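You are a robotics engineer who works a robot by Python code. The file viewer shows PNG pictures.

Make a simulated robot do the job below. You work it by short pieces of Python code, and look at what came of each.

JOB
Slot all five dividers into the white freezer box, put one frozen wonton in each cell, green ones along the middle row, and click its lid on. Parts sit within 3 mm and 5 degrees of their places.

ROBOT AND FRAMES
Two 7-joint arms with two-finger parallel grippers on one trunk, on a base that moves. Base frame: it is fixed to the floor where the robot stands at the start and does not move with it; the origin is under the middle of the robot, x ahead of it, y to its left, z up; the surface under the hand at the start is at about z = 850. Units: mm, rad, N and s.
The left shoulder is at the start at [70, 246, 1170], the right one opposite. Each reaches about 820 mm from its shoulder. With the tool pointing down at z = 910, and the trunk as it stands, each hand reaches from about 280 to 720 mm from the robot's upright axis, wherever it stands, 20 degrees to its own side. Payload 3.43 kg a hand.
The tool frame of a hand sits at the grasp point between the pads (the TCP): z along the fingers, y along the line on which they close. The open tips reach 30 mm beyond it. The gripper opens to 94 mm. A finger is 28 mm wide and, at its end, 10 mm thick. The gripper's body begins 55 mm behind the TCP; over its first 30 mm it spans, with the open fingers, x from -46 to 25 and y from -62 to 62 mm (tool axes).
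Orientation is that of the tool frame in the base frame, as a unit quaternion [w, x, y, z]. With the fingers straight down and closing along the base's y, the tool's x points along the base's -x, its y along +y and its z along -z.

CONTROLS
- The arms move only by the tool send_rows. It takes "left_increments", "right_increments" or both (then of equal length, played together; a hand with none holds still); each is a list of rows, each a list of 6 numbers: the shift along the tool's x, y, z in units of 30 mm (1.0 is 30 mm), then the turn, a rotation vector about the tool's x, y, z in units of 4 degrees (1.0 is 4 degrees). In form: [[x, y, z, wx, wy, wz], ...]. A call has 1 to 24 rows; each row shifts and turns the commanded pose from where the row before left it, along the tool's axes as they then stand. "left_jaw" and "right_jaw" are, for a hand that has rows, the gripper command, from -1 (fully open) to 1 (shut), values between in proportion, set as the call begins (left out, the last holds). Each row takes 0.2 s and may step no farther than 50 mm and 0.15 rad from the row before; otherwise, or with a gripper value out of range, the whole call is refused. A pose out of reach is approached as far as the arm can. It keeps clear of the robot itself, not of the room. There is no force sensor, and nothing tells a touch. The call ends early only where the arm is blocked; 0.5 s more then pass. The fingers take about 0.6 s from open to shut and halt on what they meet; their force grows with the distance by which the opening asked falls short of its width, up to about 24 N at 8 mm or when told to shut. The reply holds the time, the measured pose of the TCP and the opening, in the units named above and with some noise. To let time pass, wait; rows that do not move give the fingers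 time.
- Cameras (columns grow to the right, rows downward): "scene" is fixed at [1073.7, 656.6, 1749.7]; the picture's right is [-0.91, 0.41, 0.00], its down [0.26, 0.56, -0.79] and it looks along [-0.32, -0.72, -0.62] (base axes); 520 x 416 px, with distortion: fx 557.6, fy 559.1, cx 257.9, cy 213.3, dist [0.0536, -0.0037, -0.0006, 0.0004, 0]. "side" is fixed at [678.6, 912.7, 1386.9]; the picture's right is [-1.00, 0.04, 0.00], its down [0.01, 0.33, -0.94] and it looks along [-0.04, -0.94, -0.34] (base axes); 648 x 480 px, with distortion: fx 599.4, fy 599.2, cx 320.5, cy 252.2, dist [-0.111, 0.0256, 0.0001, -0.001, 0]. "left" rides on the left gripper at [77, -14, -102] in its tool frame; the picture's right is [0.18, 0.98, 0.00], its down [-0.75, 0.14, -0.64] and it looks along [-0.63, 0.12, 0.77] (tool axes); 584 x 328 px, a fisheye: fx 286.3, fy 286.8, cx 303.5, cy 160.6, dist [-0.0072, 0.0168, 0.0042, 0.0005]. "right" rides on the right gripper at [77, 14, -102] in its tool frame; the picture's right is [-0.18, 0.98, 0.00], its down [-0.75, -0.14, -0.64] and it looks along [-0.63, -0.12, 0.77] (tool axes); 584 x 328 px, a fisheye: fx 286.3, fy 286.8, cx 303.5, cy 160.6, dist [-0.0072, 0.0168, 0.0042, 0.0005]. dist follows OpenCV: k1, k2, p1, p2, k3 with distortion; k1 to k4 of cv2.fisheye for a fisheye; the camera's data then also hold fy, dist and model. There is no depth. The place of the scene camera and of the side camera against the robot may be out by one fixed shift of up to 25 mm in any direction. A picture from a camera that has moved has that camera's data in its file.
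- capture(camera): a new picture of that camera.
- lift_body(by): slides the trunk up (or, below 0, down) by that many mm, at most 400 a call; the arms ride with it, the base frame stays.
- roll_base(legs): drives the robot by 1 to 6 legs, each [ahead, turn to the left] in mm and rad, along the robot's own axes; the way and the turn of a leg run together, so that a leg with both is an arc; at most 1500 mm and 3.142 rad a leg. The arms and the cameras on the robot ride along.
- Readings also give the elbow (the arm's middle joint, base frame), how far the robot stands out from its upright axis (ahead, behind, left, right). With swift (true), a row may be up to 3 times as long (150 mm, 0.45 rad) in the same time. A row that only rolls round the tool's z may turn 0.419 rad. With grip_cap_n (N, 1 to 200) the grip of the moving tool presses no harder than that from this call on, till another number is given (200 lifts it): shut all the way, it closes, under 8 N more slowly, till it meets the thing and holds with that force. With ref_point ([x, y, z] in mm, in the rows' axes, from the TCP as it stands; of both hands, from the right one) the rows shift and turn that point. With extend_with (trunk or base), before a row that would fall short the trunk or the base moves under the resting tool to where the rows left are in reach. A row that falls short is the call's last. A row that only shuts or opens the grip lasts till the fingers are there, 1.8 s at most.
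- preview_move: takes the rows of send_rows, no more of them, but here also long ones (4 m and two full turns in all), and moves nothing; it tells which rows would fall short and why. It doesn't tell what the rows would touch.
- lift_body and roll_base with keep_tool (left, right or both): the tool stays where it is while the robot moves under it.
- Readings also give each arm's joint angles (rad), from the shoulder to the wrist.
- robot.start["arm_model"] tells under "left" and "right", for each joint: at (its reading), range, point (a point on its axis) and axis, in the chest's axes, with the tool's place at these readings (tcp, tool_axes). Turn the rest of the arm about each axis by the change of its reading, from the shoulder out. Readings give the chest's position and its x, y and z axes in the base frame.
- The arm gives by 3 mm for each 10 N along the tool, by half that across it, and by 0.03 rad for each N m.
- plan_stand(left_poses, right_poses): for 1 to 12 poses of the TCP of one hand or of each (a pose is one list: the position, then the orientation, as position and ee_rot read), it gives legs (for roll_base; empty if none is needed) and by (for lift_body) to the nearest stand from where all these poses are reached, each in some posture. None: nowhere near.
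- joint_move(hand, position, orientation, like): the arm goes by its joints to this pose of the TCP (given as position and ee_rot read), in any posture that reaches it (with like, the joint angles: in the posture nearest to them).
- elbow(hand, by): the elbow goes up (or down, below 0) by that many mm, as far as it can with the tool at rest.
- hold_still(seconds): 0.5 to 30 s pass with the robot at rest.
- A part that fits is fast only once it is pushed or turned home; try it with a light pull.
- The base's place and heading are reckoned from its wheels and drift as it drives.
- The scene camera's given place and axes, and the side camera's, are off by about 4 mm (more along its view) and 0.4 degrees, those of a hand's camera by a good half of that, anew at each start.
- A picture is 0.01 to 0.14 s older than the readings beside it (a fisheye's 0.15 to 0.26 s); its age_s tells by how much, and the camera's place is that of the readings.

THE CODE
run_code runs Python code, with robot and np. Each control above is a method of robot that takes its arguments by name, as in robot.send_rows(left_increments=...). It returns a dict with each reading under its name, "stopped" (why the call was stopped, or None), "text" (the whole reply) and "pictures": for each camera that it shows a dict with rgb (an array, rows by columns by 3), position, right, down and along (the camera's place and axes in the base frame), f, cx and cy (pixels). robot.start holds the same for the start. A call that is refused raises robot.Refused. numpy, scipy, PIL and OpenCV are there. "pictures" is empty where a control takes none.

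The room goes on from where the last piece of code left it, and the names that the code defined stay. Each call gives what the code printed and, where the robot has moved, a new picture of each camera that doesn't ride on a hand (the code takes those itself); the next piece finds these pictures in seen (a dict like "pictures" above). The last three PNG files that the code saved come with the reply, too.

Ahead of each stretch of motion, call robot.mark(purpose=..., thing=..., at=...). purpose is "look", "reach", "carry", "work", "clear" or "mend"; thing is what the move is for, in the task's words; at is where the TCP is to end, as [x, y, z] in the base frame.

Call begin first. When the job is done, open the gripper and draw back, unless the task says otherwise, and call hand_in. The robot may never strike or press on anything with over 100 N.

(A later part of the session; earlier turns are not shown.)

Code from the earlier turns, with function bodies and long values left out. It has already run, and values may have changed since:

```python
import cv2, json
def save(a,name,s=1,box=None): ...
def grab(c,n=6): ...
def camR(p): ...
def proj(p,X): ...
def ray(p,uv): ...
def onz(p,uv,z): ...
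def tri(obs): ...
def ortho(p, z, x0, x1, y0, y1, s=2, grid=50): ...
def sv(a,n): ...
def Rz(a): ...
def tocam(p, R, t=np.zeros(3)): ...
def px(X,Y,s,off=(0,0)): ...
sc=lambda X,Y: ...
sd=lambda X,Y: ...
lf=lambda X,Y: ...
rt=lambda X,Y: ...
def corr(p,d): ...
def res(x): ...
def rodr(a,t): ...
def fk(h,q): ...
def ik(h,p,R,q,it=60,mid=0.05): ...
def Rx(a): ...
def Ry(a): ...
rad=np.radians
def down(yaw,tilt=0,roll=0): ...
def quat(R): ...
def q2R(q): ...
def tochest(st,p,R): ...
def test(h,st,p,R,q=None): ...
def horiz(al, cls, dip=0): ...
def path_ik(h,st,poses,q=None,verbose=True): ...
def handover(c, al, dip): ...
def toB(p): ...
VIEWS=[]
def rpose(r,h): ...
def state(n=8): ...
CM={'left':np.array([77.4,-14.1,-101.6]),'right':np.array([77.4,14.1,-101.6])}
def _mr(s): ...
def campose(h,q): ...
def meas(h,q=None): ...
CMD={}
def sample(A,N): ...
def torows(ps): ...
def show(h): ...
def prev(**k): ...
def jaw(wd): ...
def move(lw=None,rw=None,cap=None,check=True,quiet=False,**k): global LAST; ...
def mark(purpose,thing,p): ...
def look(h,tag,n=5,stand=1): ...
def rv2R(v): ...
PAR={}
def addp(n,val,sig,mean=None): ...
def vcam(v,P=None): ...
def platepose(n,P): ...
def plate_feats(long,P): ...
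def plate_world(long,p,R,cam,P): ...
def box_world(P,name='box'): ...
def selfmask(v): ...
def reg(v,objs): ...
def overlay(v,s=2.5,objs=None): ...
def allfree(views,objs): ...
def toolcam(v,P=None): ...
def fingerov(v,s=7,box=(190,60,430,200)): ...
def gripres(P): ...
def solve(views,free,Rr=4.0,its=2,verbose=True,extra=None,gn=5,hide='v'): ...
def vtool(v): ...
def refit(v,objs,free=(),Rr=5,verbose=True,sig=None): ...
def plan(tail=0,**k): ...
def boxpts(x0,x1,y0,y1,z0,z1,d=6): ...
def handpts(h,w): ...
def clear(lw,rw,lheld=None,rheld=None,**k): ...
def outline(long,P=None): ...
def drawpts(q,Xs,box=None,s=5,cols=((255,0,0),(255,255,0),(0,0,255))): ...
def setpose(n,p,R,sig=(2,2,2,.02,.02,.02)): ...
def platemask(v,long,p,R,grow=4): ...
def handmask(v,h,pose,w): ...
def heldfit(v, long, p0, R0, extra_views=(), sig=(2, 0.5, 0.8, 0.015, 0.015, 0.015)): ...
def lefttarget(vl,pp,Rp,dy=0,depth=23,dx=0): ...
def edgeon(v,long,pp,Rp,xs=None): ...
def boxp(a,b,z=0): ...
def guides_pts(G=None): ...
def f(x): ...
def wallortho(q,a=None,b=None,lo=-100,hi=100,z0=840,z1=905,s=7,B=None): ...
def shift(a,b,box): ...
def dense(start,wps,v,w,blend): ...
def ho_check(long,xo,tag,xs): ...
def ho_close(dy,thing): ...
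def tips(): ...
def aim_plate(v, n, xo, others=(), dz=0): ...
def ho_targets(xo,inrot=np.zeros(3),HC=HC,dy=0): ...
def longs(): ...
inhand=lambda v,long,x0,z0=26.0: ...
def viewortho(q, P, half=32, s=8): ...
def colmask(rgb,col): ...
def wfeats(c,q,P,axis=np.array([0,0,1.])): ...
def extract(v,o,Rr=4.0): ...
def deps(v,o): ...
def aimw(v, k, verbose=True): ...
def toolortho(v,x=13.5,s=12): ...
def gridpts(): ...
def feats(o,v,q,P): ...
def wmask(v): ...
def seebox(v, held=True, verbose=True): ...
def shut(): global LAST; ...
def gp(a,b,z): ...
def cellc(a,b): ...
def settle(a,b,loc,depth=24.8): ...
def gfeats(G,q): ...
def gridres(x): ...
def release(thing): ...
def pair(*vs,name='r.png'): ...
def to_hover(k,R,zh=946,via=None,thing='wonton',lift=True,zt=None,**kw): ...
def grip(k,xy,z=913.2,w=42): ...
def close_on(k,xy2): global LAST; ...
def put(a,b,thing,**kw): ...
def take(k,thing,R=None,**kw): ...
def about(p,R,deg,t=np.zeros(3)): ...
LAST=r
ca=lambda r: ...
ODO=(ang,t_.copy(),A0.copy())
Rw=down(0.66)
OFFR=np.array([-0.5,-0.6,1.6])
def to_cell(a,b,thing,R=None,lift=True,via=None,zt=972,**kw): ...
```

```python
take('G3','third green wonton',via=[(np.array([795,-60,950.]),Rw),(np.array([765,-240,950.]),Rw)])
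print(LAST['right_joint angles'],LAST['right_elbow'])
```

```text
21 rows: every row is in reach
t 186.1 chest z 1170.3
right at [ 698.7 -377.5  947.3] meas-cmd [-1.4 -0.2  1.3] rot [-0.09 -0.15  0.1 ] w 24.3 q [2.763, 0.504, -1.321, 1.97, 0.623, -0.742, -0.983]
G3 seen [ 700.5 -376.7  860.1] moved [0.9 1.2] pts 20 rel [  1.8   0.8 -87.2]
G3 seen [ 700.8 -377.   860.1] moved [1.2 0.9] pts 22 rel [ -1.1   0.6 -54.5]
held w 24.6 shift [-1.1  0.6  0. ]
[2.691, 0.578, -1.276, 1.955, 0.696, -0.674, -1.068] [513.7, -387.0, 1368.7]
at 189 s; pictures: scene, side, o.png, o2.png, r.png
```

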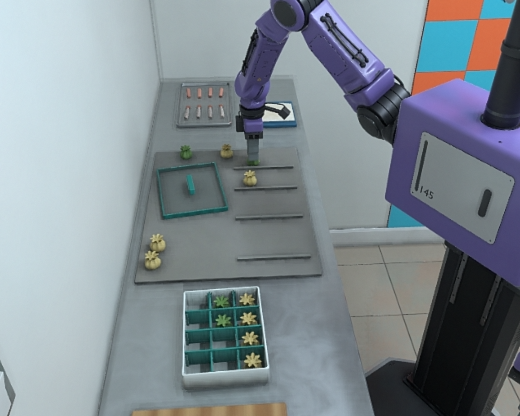

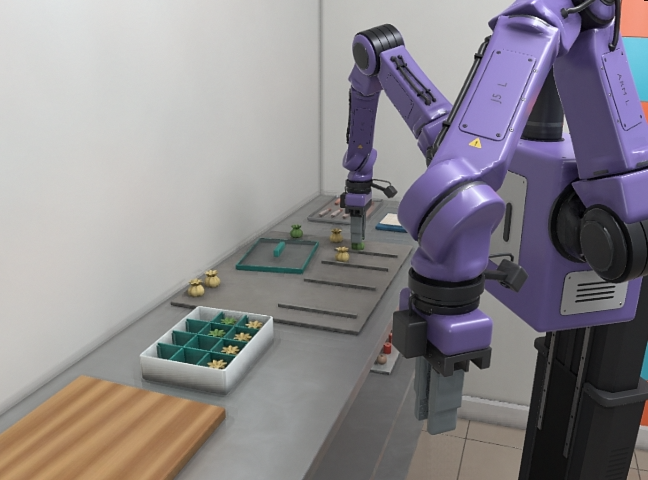

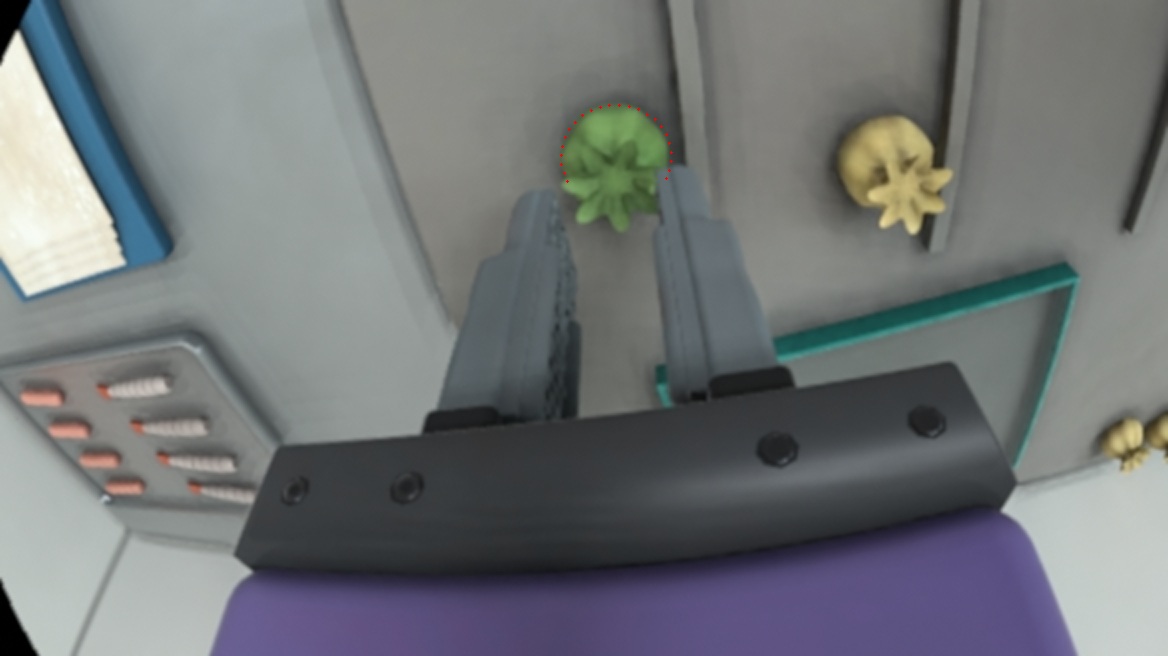

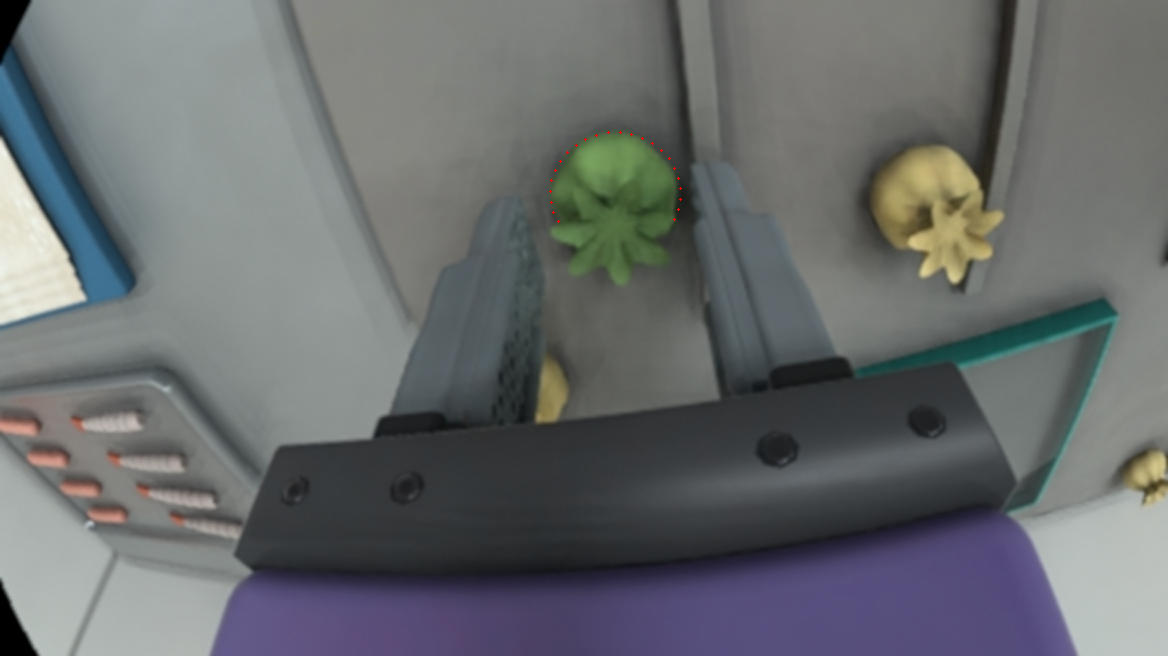

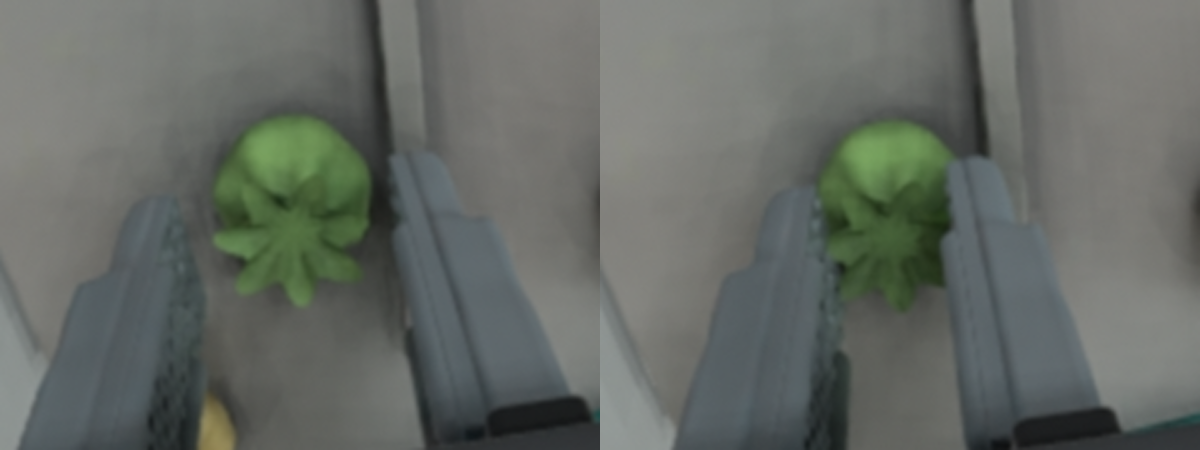

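```python
put(0,25,'third green wonton',via=[(np.array([765,-240,972.]),Rw),(np.array([795,-60,972.]),Rw)])
print(LAST['right_joint angles'],LAST['right_elbow'])
```

```text
26 rows: every row is in reach
t 194.9 chest z 1170.0
right at [803.4 275.2 929. ] meas-cmd [-0.4 -1.2  0.6] rot [-0.07 -0.2   0.11] w 24.6 q [2.231, -0.199, 0.131, 1.372, 0.281, -0.984, 1.012]
grid [804.23 250.51   0.75 895.41] pts 111 tcp in grid [-0.5 24.7 33.6]
grid [804.39 251.16   0.76 894.95] pts 113 tcp in grid [ 0.4 25.  26.2]
grid [803.77 251.53   0.7  895.39] pts 107 tcp in grid [ 0.7 24.6 25.6]
w 24.6 -> 27.3
[2.211, -0.202, 0.127, 1.365, 0.278, -0.97, 1.007] [607.2, -122.3, 1314.5]
at 197 s; pictures: scene, side, o.png, r.png
```

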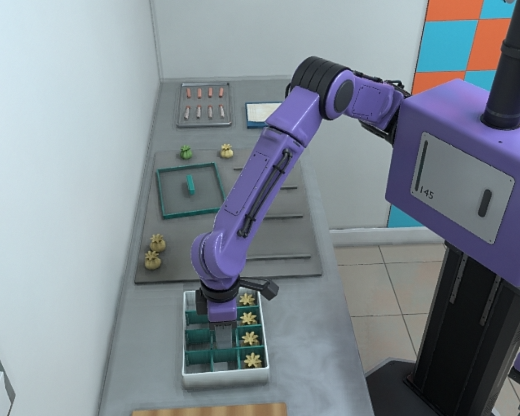

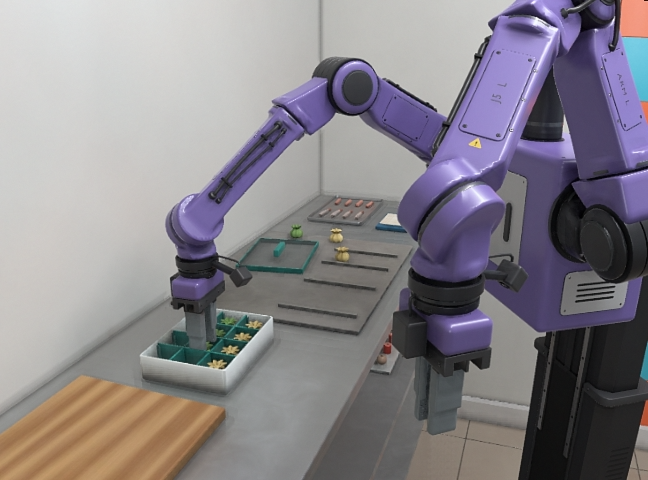

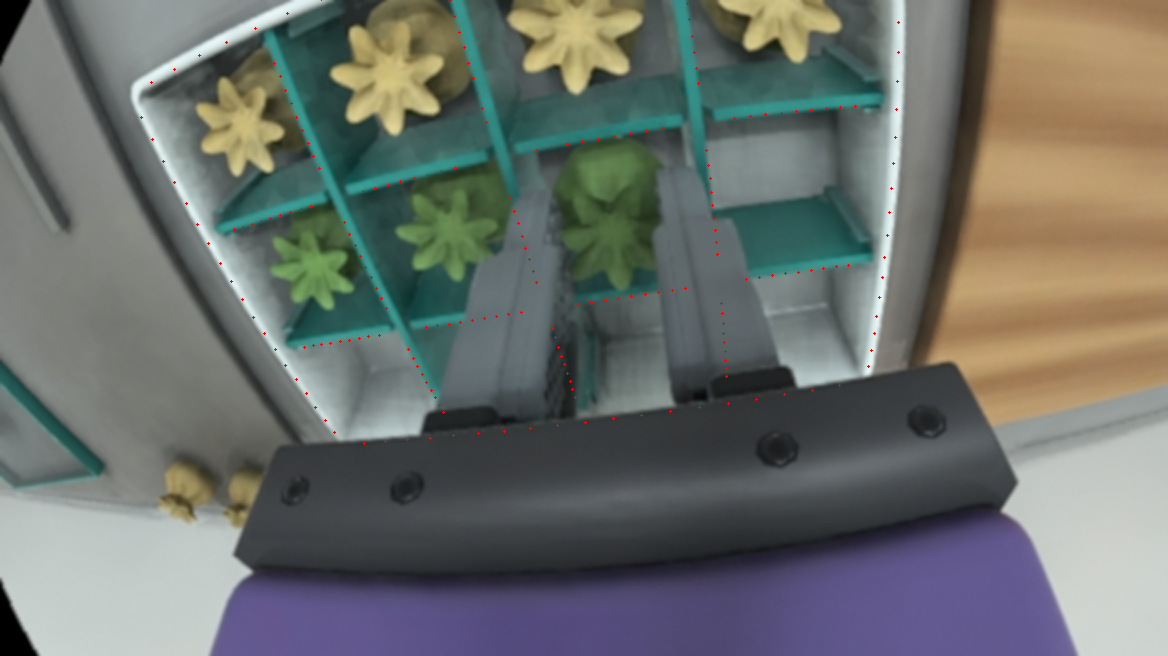

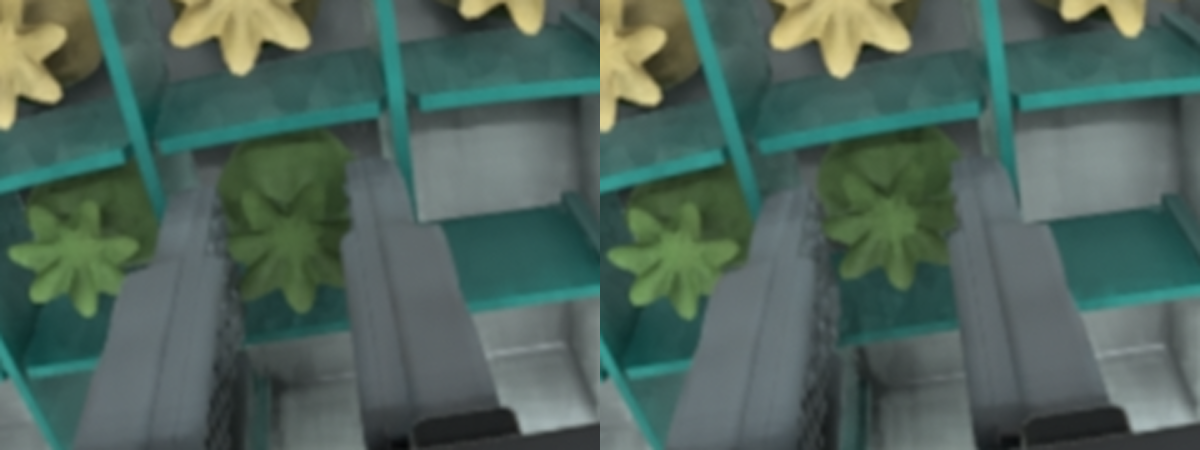

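```python
NV_TURN=[i for i,x in enumerate(VIEWS) if x['tag']=='after turn'][0]; print(NV_TURN,len(VIEWS))
Hc=np.array([886,-250,885.])
out=[]
for i,x in enumerate(VIEWS):
    if 'id' not in x: x['id']=i
    q=vcam(x); d=Hc-q['position']
    if d@q['along']<=0: continue
    u=proj(q,Hc[None])[0]; H_,W_=x['p']['rgb'].shape[:2]
    if 5<u[0]<W_-5 and 5<u[1]<H_-5:
        if x['cam'] in CM and selfmask(x)[int(u[1]),int(u[0])]: continue
        out.append((round(q['f']/np.linalg.norm(d),2),i,x['cam'],x['stand'],x['tag'],q['position'].round().tolist()))
for o in sorted(out,reverse=True)[:28]: print(o)
```

```text
115 137
(np.float64(1.03), 6, 'right', 1, 'L1hover', [920.0, -38.0, 1060.0])
(np.float64(0.79), 52, 'right', 1, 'S1down', [730.0, 59.0, 991.0])
(np.float64(0.77), 77, 'right', 1, 'S3down', [595.0, -443.0, 1008.0])
(np.float64(0.75), 64, 'right', 1, 'S2hover', [655.0, -4.0, 1059.0])
(np.float64(0.74), 54, 'right', 1, 'S1lift', [723.0, 54.0, 1062.0])
(np.float64(0.74), 49, 'right', 1, 'S1hover', [732.0, 60.0, 1056.0])
(np.float64(0.73), 74, 'right', 1, 'S3hover', [593.0, -435.0, 1068.0])
(np.float64(0.73), 69, 'right', 1, 'S2lift', [653.0, 12.0, 1067.0])
(np.float64(0.68), 120, 'right', 1, 'around Y1', [626.0, 58.0, 1015.0])
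(np.float64(0.67), 121, 'right', 1, 'held Y1', [625.0, 60.0, 1015.0])
(np.float64(0.66), 119, 'right', 1, 'hover Y1', [624.0, 60.0, 1047.0])
(np.float64(0.66), 5, 'right', 1, 'arrive', [623.0, -280.0, 1231.0])
(np.float64(0.65), 24, 'right', 1, 'ho1back', [619.0, -26.0, 1152.0])
(np.float64(0.59), 111, 'right', 1, 'released', [729.0, 193.0, 1020.0])
(np.float64(0.59), 110, 'right', 1, 'low 0 -75', [729.0, 193.0, 1020.0])
(np.float64(0.58), 109, 'right', 1, 'cell 0 -75', [727.0, 192.0, 1030.0])
(np.float64(0.57), 99, 'right', 1, 'Y4 released', [678.0, 191.0, 1020.0])
(np.float64(0.57), 98, 'right', 1, 'Y4 low', [678.0, 190.0, 1021.0])
(np.float64(0.56), 95, 'right', 1, 'Y4 in mouth again', [678.0, 192.0, 1026.0])
(np.float64(0.56), 93, 'right', 1, 'Y4in', [678.0, 192.0, 1026.0])
(np.float64(0.56), 22, 'left', 1, 'ho1closed', [659.0, 162.0, 1096.0])
(np.float64(0.55), 81, 'left', 1, 'ho5', [659.0, 166.0, 1101.0])
(np.float64(0.55), 71, 'left', 1, 'ho4', [658.0, 165.0, 1099.0])
(np.float64(0.55), 62, 'left', 1, 'ho3c', [658.0, 165.0, 1099.0])
(np.float64(0.55), 59, 'left', 1, 'chk', [658.0, 163.0, 1097.0])
(np.float64(0.55), 58, 'left', 1, 'chk', [658.0, 163.0, 1097.0])
(np.float64(0.55), 56, 'left', 1, 'ho3', [658.0, 163.0, 1097.0])
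(np.float64(0.55), 46, 'left', 1, 'ho2', [659.0, 164.0, 1098.0])
at 197 s; pictures: none, as the robot has not moved
```

```python
def cropat(i,P,hw,s):
    x=VIEWS[i]; q=vcam(x); u=proj(q,np.array(P,float)[None])[0].round().astype(int); im=np.pad(x['p']['rgb'],((200,200),(200,200),(0,0)))
    return cv2.resize(im[u[1]+200-hw[1]:u[1]+200+hw[1],u[0]+200-hw[0]:u[0]+200+hw[0]],None,fx=s,fy=s,interpolation=cv2.INTER_CUBIC)
sv(np.vstack([np.hstack([cropat(6,Hc,(120,120),2.5),cropat(5,Hc,(120,120),2.5)]),np.hstack([cropat(52,Hc,(120,120),2.5),cropat(74,Hc,(120,120),2.5)])]),'a.png')
vs=look('scene','lid',n=12); vd=look('side','lid',n=12); vs['id']=len(VIEWS)-2; vd['id']=len(VIEWS)-1
sv(np.hstack([cropat(vs['id'],Hc,(50,45),6),cropat(vd['id'],Hc,(50,45),6)]),'b.png')
print([(i,x['cam'],x['tag']) for i,x in enumerate(VIEWS) if x['cam'] not in CM])
```

```text
[(0, 'scene', 'start'), (1, 'side', 'start'), (9, 'scene', 'chk'), (10, 'side', 'chk'), (19, 'side', 'ho1'), (26, 'side', 'ho1back'), (29, 'scene', 'hov1'), (30, 'side', 'hov1'), (33, 'side', 'in1'), (34, 'scene', 'in1'), (36, 'side', 'press1'), (38, 'side', 'pull1'), (40, 'side', 'pull1b'), (50, 'side', 'hov2'), (53, 'side', 'in2'), (61, 'side', 'chk'), (65, 'side', 'hov3'), (68, 'side', 'in3'), (75, 'side', 'hov4'), (78, 'side', 'in4'), (85, 'side', 'hov5'), (88, 'side', 'in5'), (90, 'side', 'Y4grip'), (92, 'side', 'Y4lift'), (94, 'side', 'Y4in'), (96, 'scene', 'now'), (97, 'side', 'now'), (137, 'scene', 'lid'), (138, 'side', 'lid')]
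at 197 s; pictures: a.png, b.png
```

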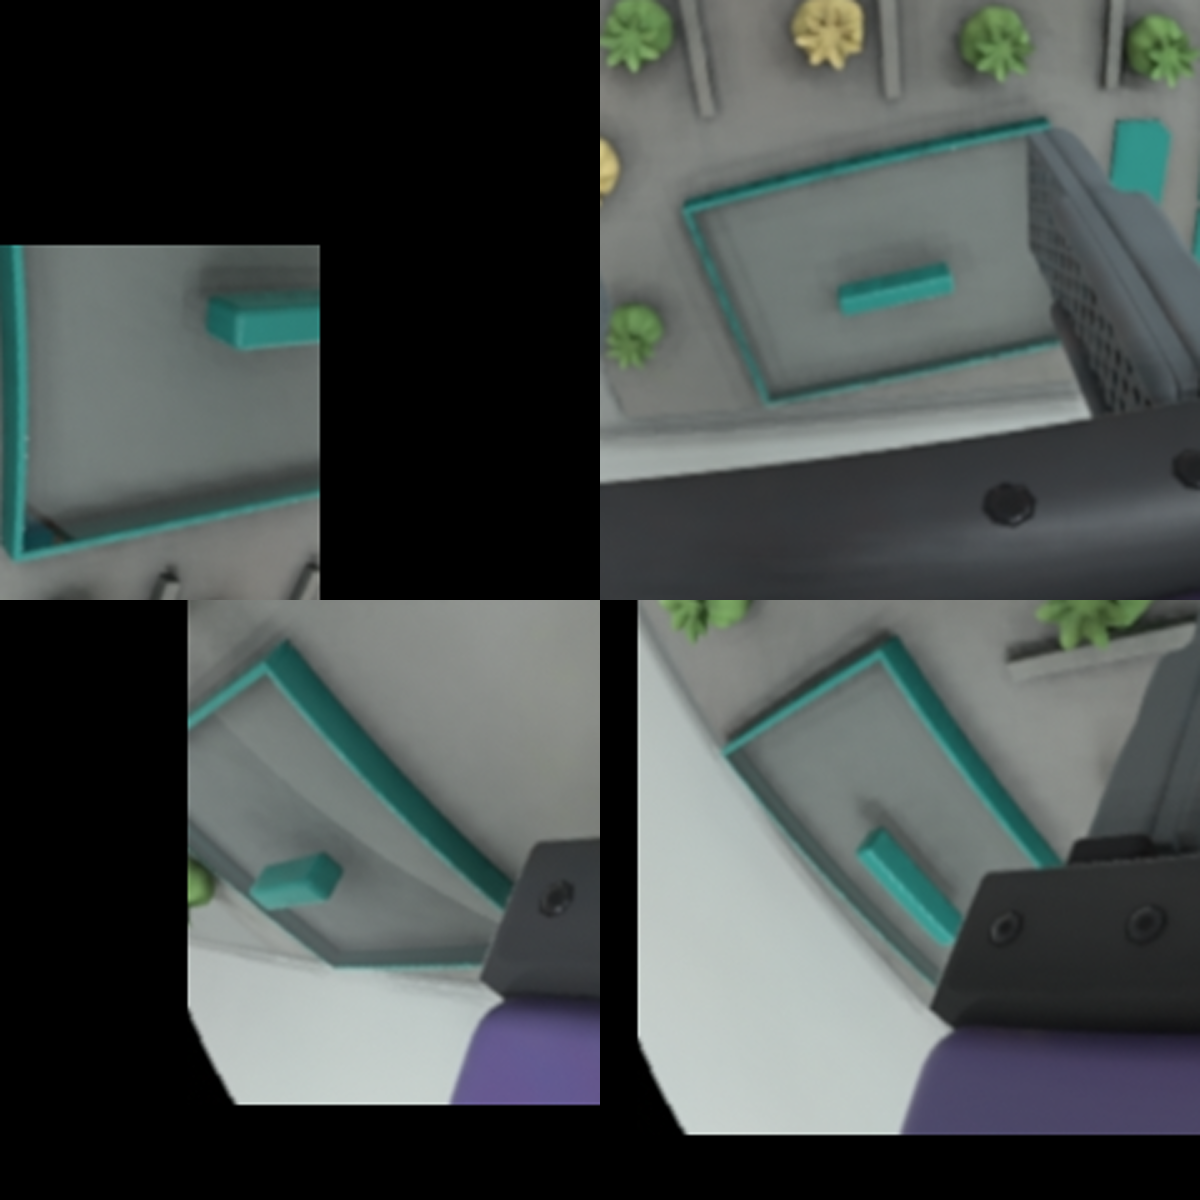

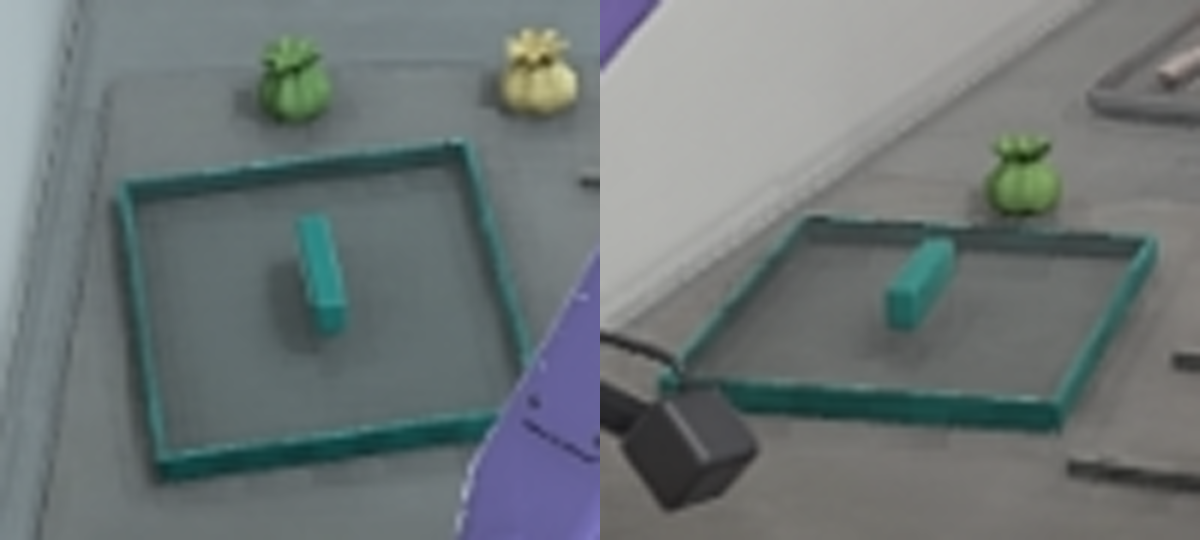

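```python
ang,t_,A0_=ODO; c0_=np.array([780,50,0.]); cn=Rz(rad(ang))@(c0_-A0_)+A0_+t_
addp('st3',np.r_[(cn-c0_)[:2]+[0.3,0.3],ang],[.7,.7,.06]); print(PAR['st3'])
for i,x in enumerate(VIEWS):
    x.setdefault('id',i)
    if (i<NV_TURN and x['stand']==1) or x['cam'] not in CM: x['stand']=3
_vcam=vcam
def vcam(v,P=None):
    P=PAR if P is None else P; q=_vcam(v,P)
    if v['cam'] not in CM:
        s=P['st3']; M=Rz(rad(s[2])); q['position']=M@(q['position']-c0_)+c0_+[s[0],s[1],0]
        for k in ('right','down','along'): q[k]=M@q[k]
    return q
def lidR(L): return Rz(rad(L[3]))@Ry(rad(L[5]))@Rx(rad(L[4]))
def boxedges(hx,hy,z0,z1,nx,ny,nz):
    E=[]
    for z,nzv in ((z0,-1),(z1,1)):
        for s in (-1,1):
            for t in np.linspace(-.9,.9,ny): E.append(([s*hx,t*hy,z],[0,1,0],[s,0,0],[0,0,nzv]))
            for t in np.linspace(-.9 if nx>3 else -.4,.9 if nx>3 else .4,nx): E.append(([t*hx,s*hy,z],[1,0,0],[0,s,0],[0,0,nzv]))
    for s in (-1,1):
        for s2 in (-1,1):
            for t in np.linspace(.35,.65,nz): E.append(([s*hx,s2*hy,z0+t*(z1-z0)],[0,0,1],[s,0,0],[0,s2,0]))
    return np.array(E,float)
def lidfeats(o,v,q,P):
    L=P[o]; A,B,H,ha,hb,hh=P['lidd']; R=lidR(L)
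    E=np.vstack([boxedges(A/2,B/2,0,H,13,17,2),boxedges(ha/2,hb/2,H,H+hh,2,9,2)])
    X=E[:,0]@R.T+L[:3]; T=E[:,1]@R.T; N1=E[:,2]@R.T; N2=E[:,3]@R.T
    key=('sil',o)
    if key not in v:
        d=q['position']-X; d/=np.linalg.norm(d,axis=1)[:,None]; f1=(N1*d).sum(1); f2=(N2*d).sum(1); v[key]=(f1*f2<0)
    s=v[key]; return X[s],T[s],(N1+N2)[s]/1.414,np.zeros(s.sum(),int)
_feats3=feats
def feats(o,v,q,P):
    if o.startswith('Kap'): return lidfeats(o,v,q,P)
    return _feats3(o,v,q,P)
_deps=deps
def deps(v,o):
    D=set(['v%d'%v['id'],'st%d'%v['stand'],'lidd',o,'he_'+v['cam'],'fx_'+v['cam']]) if o.startswith('Kap') else set(_deps(v,o))|{'st%d'%v['stand']}
    return D
addp('Kap',[878,-262,860.1,7.5,0,0],[10,10,.1,3,.01,.01]); addp('lidd',[162,212,11,12,70,16],[6,6,4,3,10,6])
def showlid(ids,o='Kap',hw=(120,100),s=2.5,ctr=None):
    ims=[]
    for i in ids:
        x=VIEWS[i]; q=vcam(x); u=proj(q,(PAR[o][:3] if ctr is None else ctr)[None])[0].round().astype(int); k=1 if x['cam'] in CM else 2.5
        xx=dict(x); im=overlay(xx,s*k,[o]); im=np.pad(im,((600,600),(600,600),(0,0))); c=(u*s*k).astype(int)+600; a,b=int(hw[0]*s),int(hw[1]*s)
        ims.append(im[c[1]-b:c[1]+b,c[0]-a:c[0]+a])
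    return np.vstack([np.hstack(ims[i:i+2]) for i in range(0,len(ims),2)])
sv(showlid([5,6,137,138]),'a.png')
```

```text
[-0.24 -5.56 -0.63]
at 197 s; pictures: a.png
```

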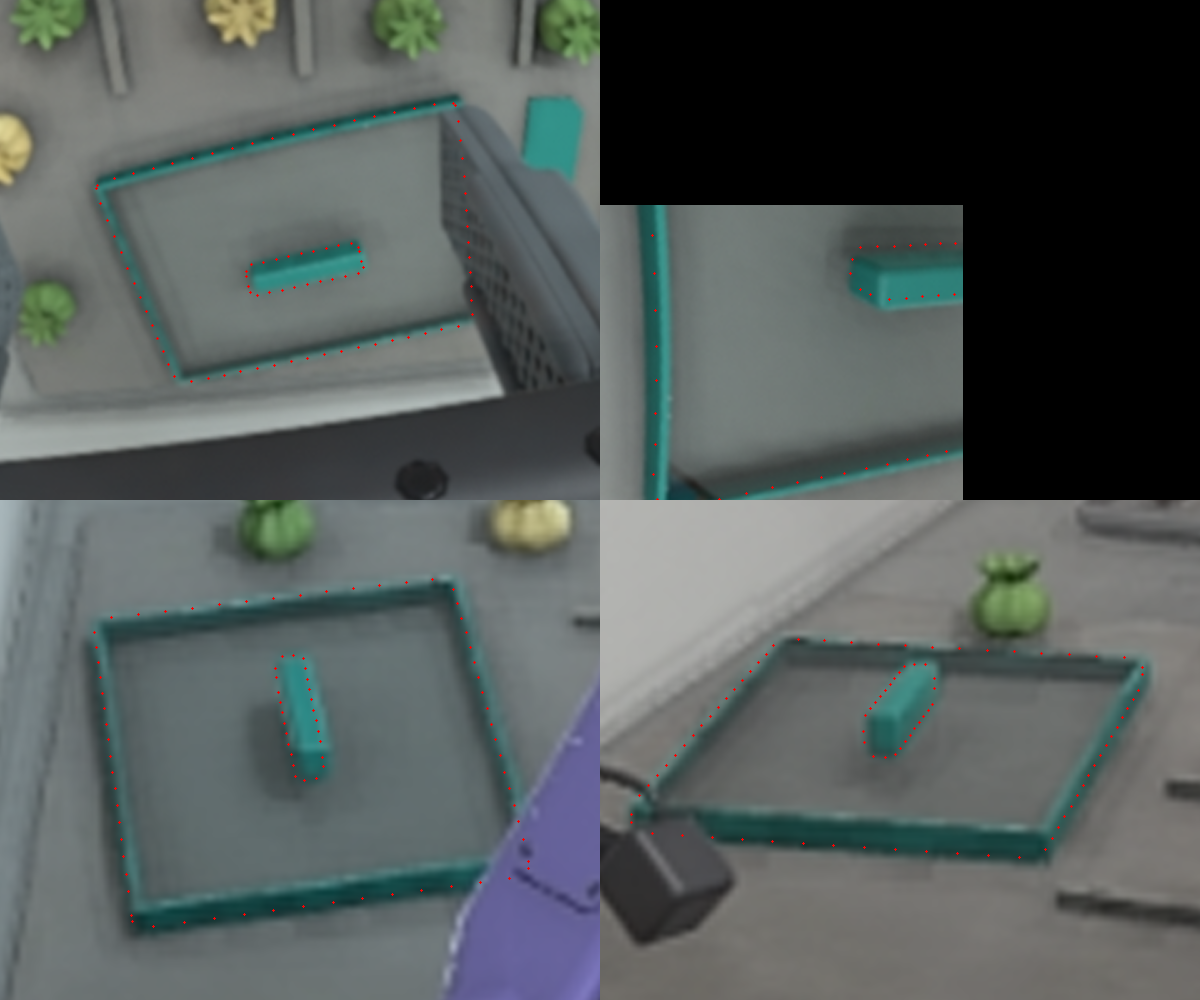

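```python
def deps(v,o):
    D={'v%d'%v['id'],'st%d'%v['stand'],o,'he_'+v['cam'],'fx_'+v['cam']}
    if v['cam'] not in CM: D|={'shift'}
    return D|({'lidd'} if o.startswith('Kap') else {'wd'} if o[0]=='W' else {'boxd','dims'})
ids=[5,6,52,77,64,54,49,74,69,24,120,119,137,138,0,1]+[i for i,x in enumerate(VIEWS) if x['tag'] in ('hover G1','around G1','hover G2','around G2','hover G3','around G3')]
LV=[]
for i in ids:
    x=VIEWS[i]; x['id']=i
    if x['cam'] in CM and 'v%d'%i not in PAR: addp('v%d'%i,np.zeros(6),[.7,.7,.7,.06,.06,.06])
    x=dict(x); x['objs']=['Kap']; x.pop('mask',None); LV.append(x)
obs=solve(LV,['Kap','lidd'],Rr=5,its=2,verbose=False)
for x in LV: x.pop(('sil','Kap'),None)
obs=solve(LV,['Kap','lidd']+['v%d'%x['id'] for x in LV if x['cam'] in CM],Rr=3,its=2)
sv(showlid([5,6,137,138]),'a.png')
```

```text
Kap [ 875.47 -259.41  860.16    7.64   -0.     -0.  ] +- [0.14 0.22 0.09 0.05 0.01 0.01]
lidd [164.27 214.02  13.29  11.99  67.68  14.96] +- [0.24 0.35 0.17 0.18 0.41 0.18]
(5, 'right', 'arrive') Kap:74/0.28
(6, 'right', 'L1hover') Kap:38/0.10
(52, 'right', 'S1down') Kap:51/0.12
(77, 'right', 'S3down') Kap:41/0.26
(64, 'right', 'S2hover') Kap:44/0.09
(54, 'right', 'S1lift') Kap:62/0.18
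(49, 'right', 'S1hover') Kap:68/0.11
(74, 'right', 'S3hover') Kap:47/0.11
(69, 'right', 'S2lift') Kap:47/0.12
(24, 'right', 'ho1back') Kap:51/0.19
(120, 'right', 'around Y1') Kap:43/0.09
(119, 'right', 'hover Y1') Kap:43/0.09
(137, 'scene', 'lid') Kap:78/0.30
(138, 'side', 'lid') Kap:68/0.10
(0, 'scene', 'start') Kap:79/0.29
(1, 'side', 'start') Kap:72/0.10
(106, 'right', 'hover G1') Kap:19/0.00
(107, 'right', 'around G1') Kap:16/0.09
(125, 'right', 'hover G2') Kap:13/0.10
(126, 'right', 'around G2') Kap:9/0.10
(131, 'right', 'hover G3') Kap:27/0.09
(132, 'right', 'around G3') Kap:24/0.10
at 197 s; pictures: a.png
```

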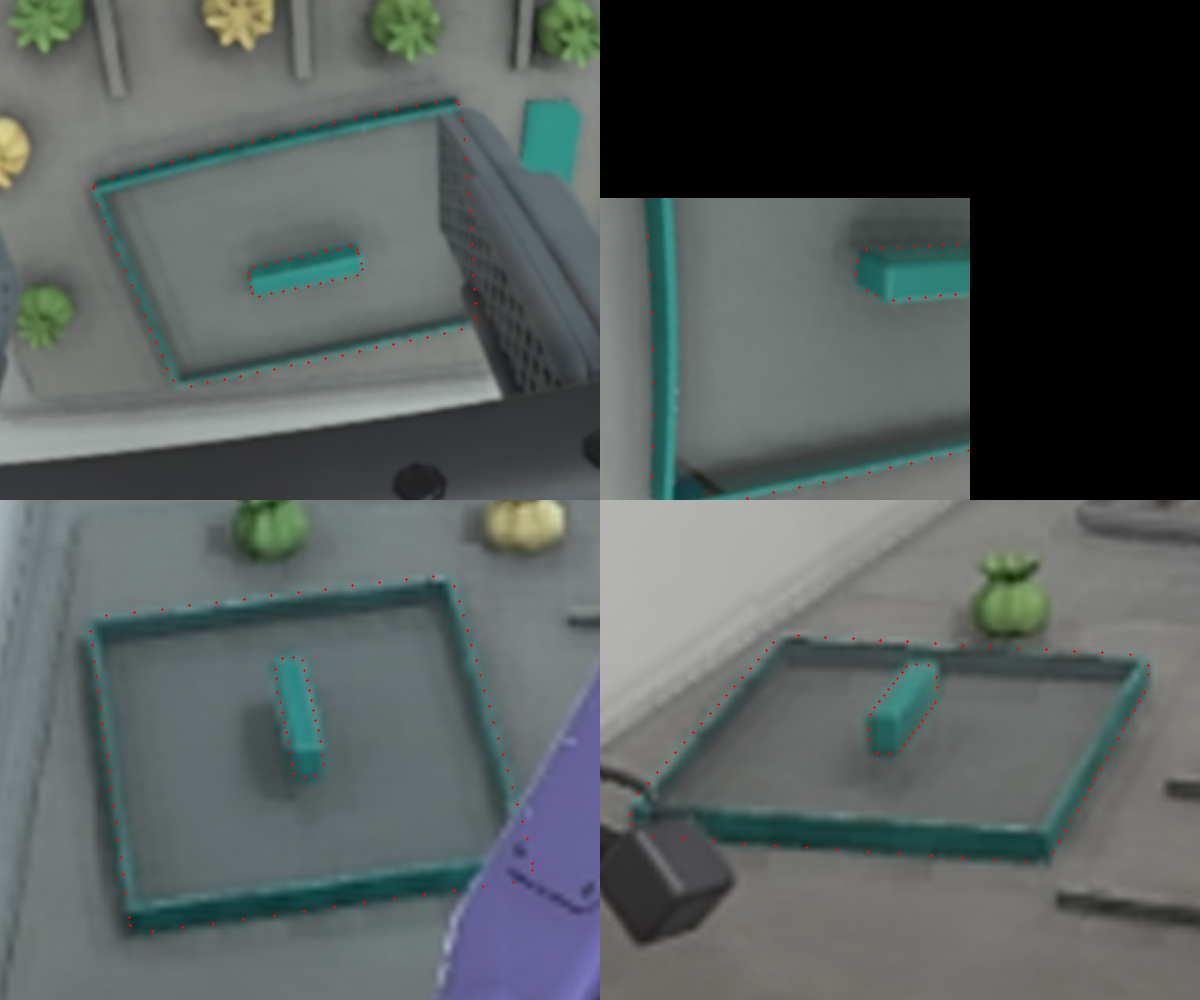

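```python
def take(k,thing,R=None,z=913.4,**kw):
    v,xy,n,x=to_hover(k,Rw if R is None else R,thing=thing,rw=24.4,**kw); sv(overlay(x,2),'o.png')
    assert n>=10 and np.linalg.norm(xy-CMD['right'][0][:2])<6
    xy=.5*xy+.5*(PAR['Wt'][:2]-OFFR[:2])
    v0,xy2,n,x0=grip(k,xy,z=z); sv(overlay(x0,2),'o2.png')
    assert n>=10 and np.linalg.norm(xy2-CMD['right'][0][:2])<3.5
    vh=close_on(k,xy2); pair(v0,vh)
for k in ['G4','Y7','Y8']: PAR['W'+k][:2]+=[0.8,0.9]
take('G4','last green wonton')
put(0,75,'last green wonton')
```

```text
23 rows: every row is in reach
t 201.7 chest z 1170.4
right at [ 891.6 -429.2  948.2] meas-cmd [-0.4 -0.3  2.2] rot [-0.01 -0.18 -0.02] w 24.1 q [2.658, 1.014, -0.806, 1.026, 0.127, -1.234, -0.218]
G4 seen [ 893.5 -429.4  860.1] moved [2.  0.1] pts 20 rel [  1.9  -0.2 -88.1]
G4 seen [ 892.1 -429.2  860.1] moved [0.6 0.2] pts 24 rel [ -1.1  -0.6 -56.2]
held w 25.7 shift [-1.1 -0.6  0. ]
28 rows: every row is in reach
t 210.9 chest z 1170.1
right at [803.6 328.9 930.3] meas-cmd [0.3 1.1 1.9] rot [-0.14 -0.23  0.15] w 25.6 q [2.107, -0.241, 0.185, 1.129, 0.255, -1.124, 1.157]
grid [804.24 250.59   0.75 895.25] pts 132 tcp in grid [ 0.4 78.3 35. ]
grid [804.21 250.08   0.73 895.2 ] pts 122 tcp in grid [ 0.4 75.4 24.8]
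grid [804.05 250.78   0.73 894.99] pts 135 tcp in grid [ 0.3 76.4 25.3]
w 25.6 -> 28.3
at 213 s; pictures: scene, side, o2.png, o.png, r.png
```

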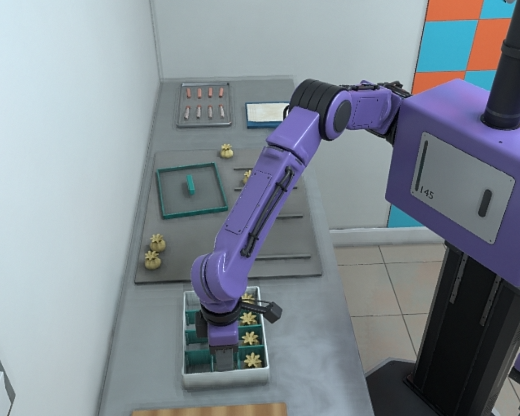

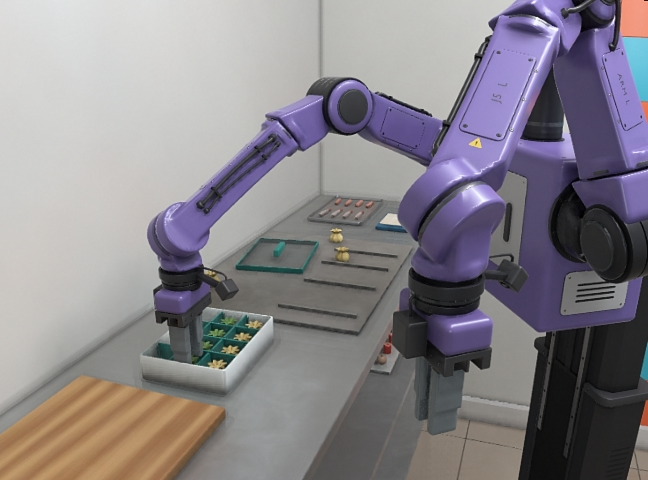

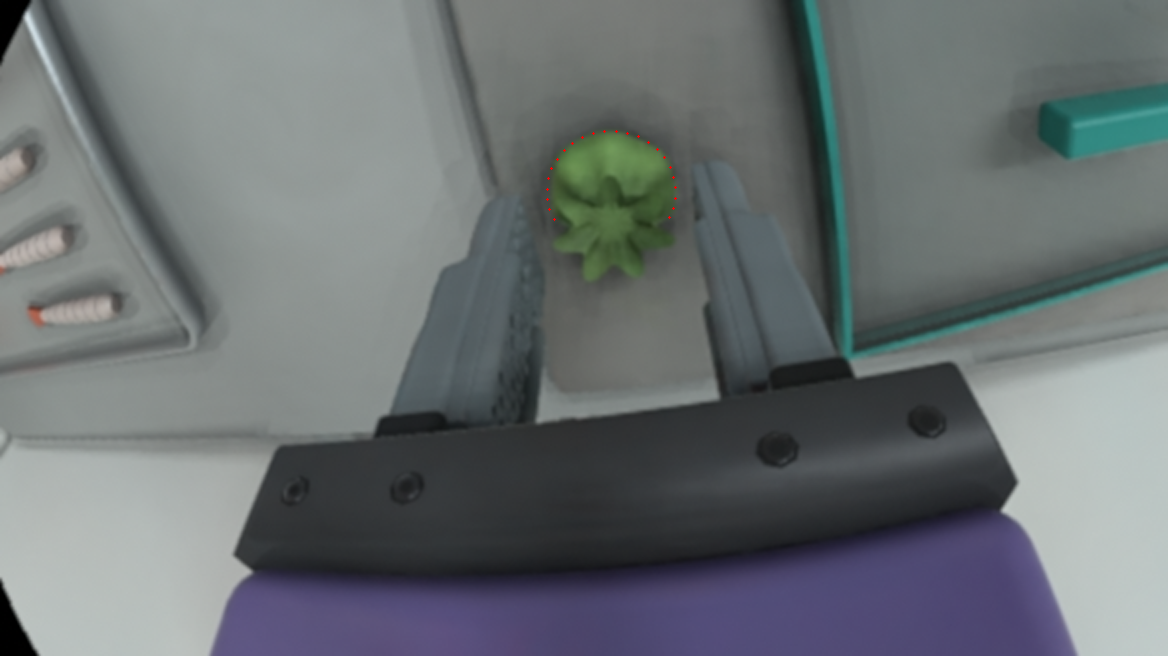

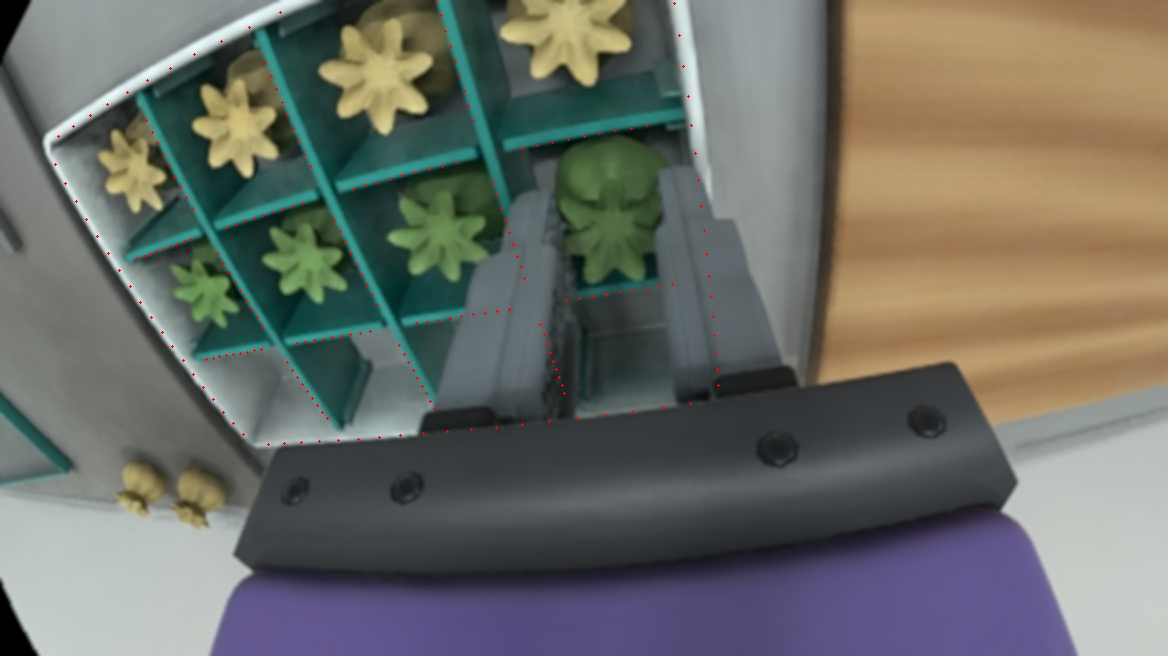

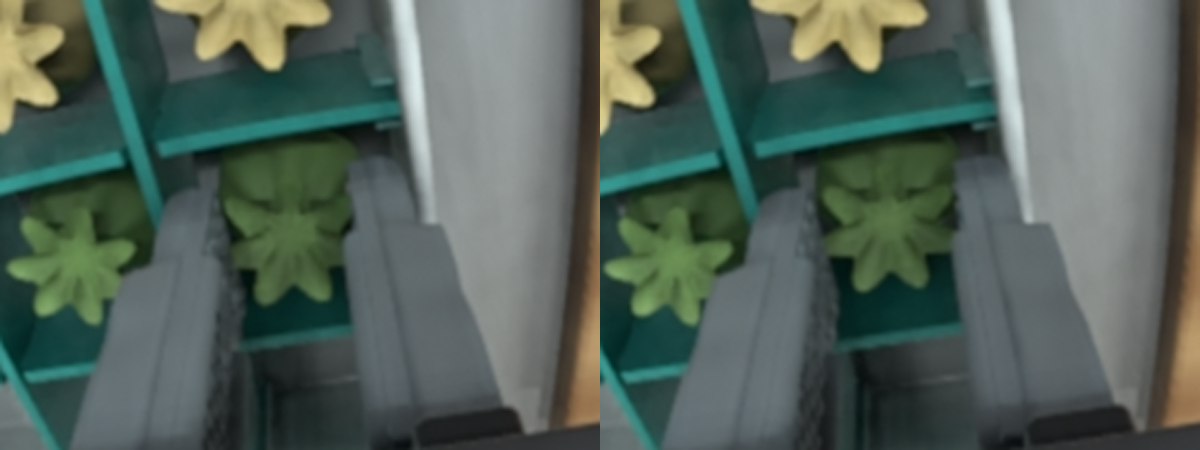

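```python
iG4=[i for i,x in enumerate(VIEWS) if x['tag']=='hover G4'][0]; iG4b=iG4+1
ims=[ortho(vcam(VIEWS[i]),854,900,1060,-560,160,1.6,grid=20) for i in (iG4,iG4b,137,138,5,119)]
sv(np.hstack(ims),'a.png')
vs=look('scene','wall',n=10); vs['id']=len(VIEWS)-1; vs['stand']=3
vd=look('side','wall',n=10); vd['id']=len(VIEWS)-1; vd['stand']=3
sv(np.hstack([cropat(vs['id'],[960,0,870],(50,60),6),cropat(vd['id'],[960,0,870],(60,60),6)]),'b.png')
```

```text
at 213 s; pictures: a.png, b.png
```

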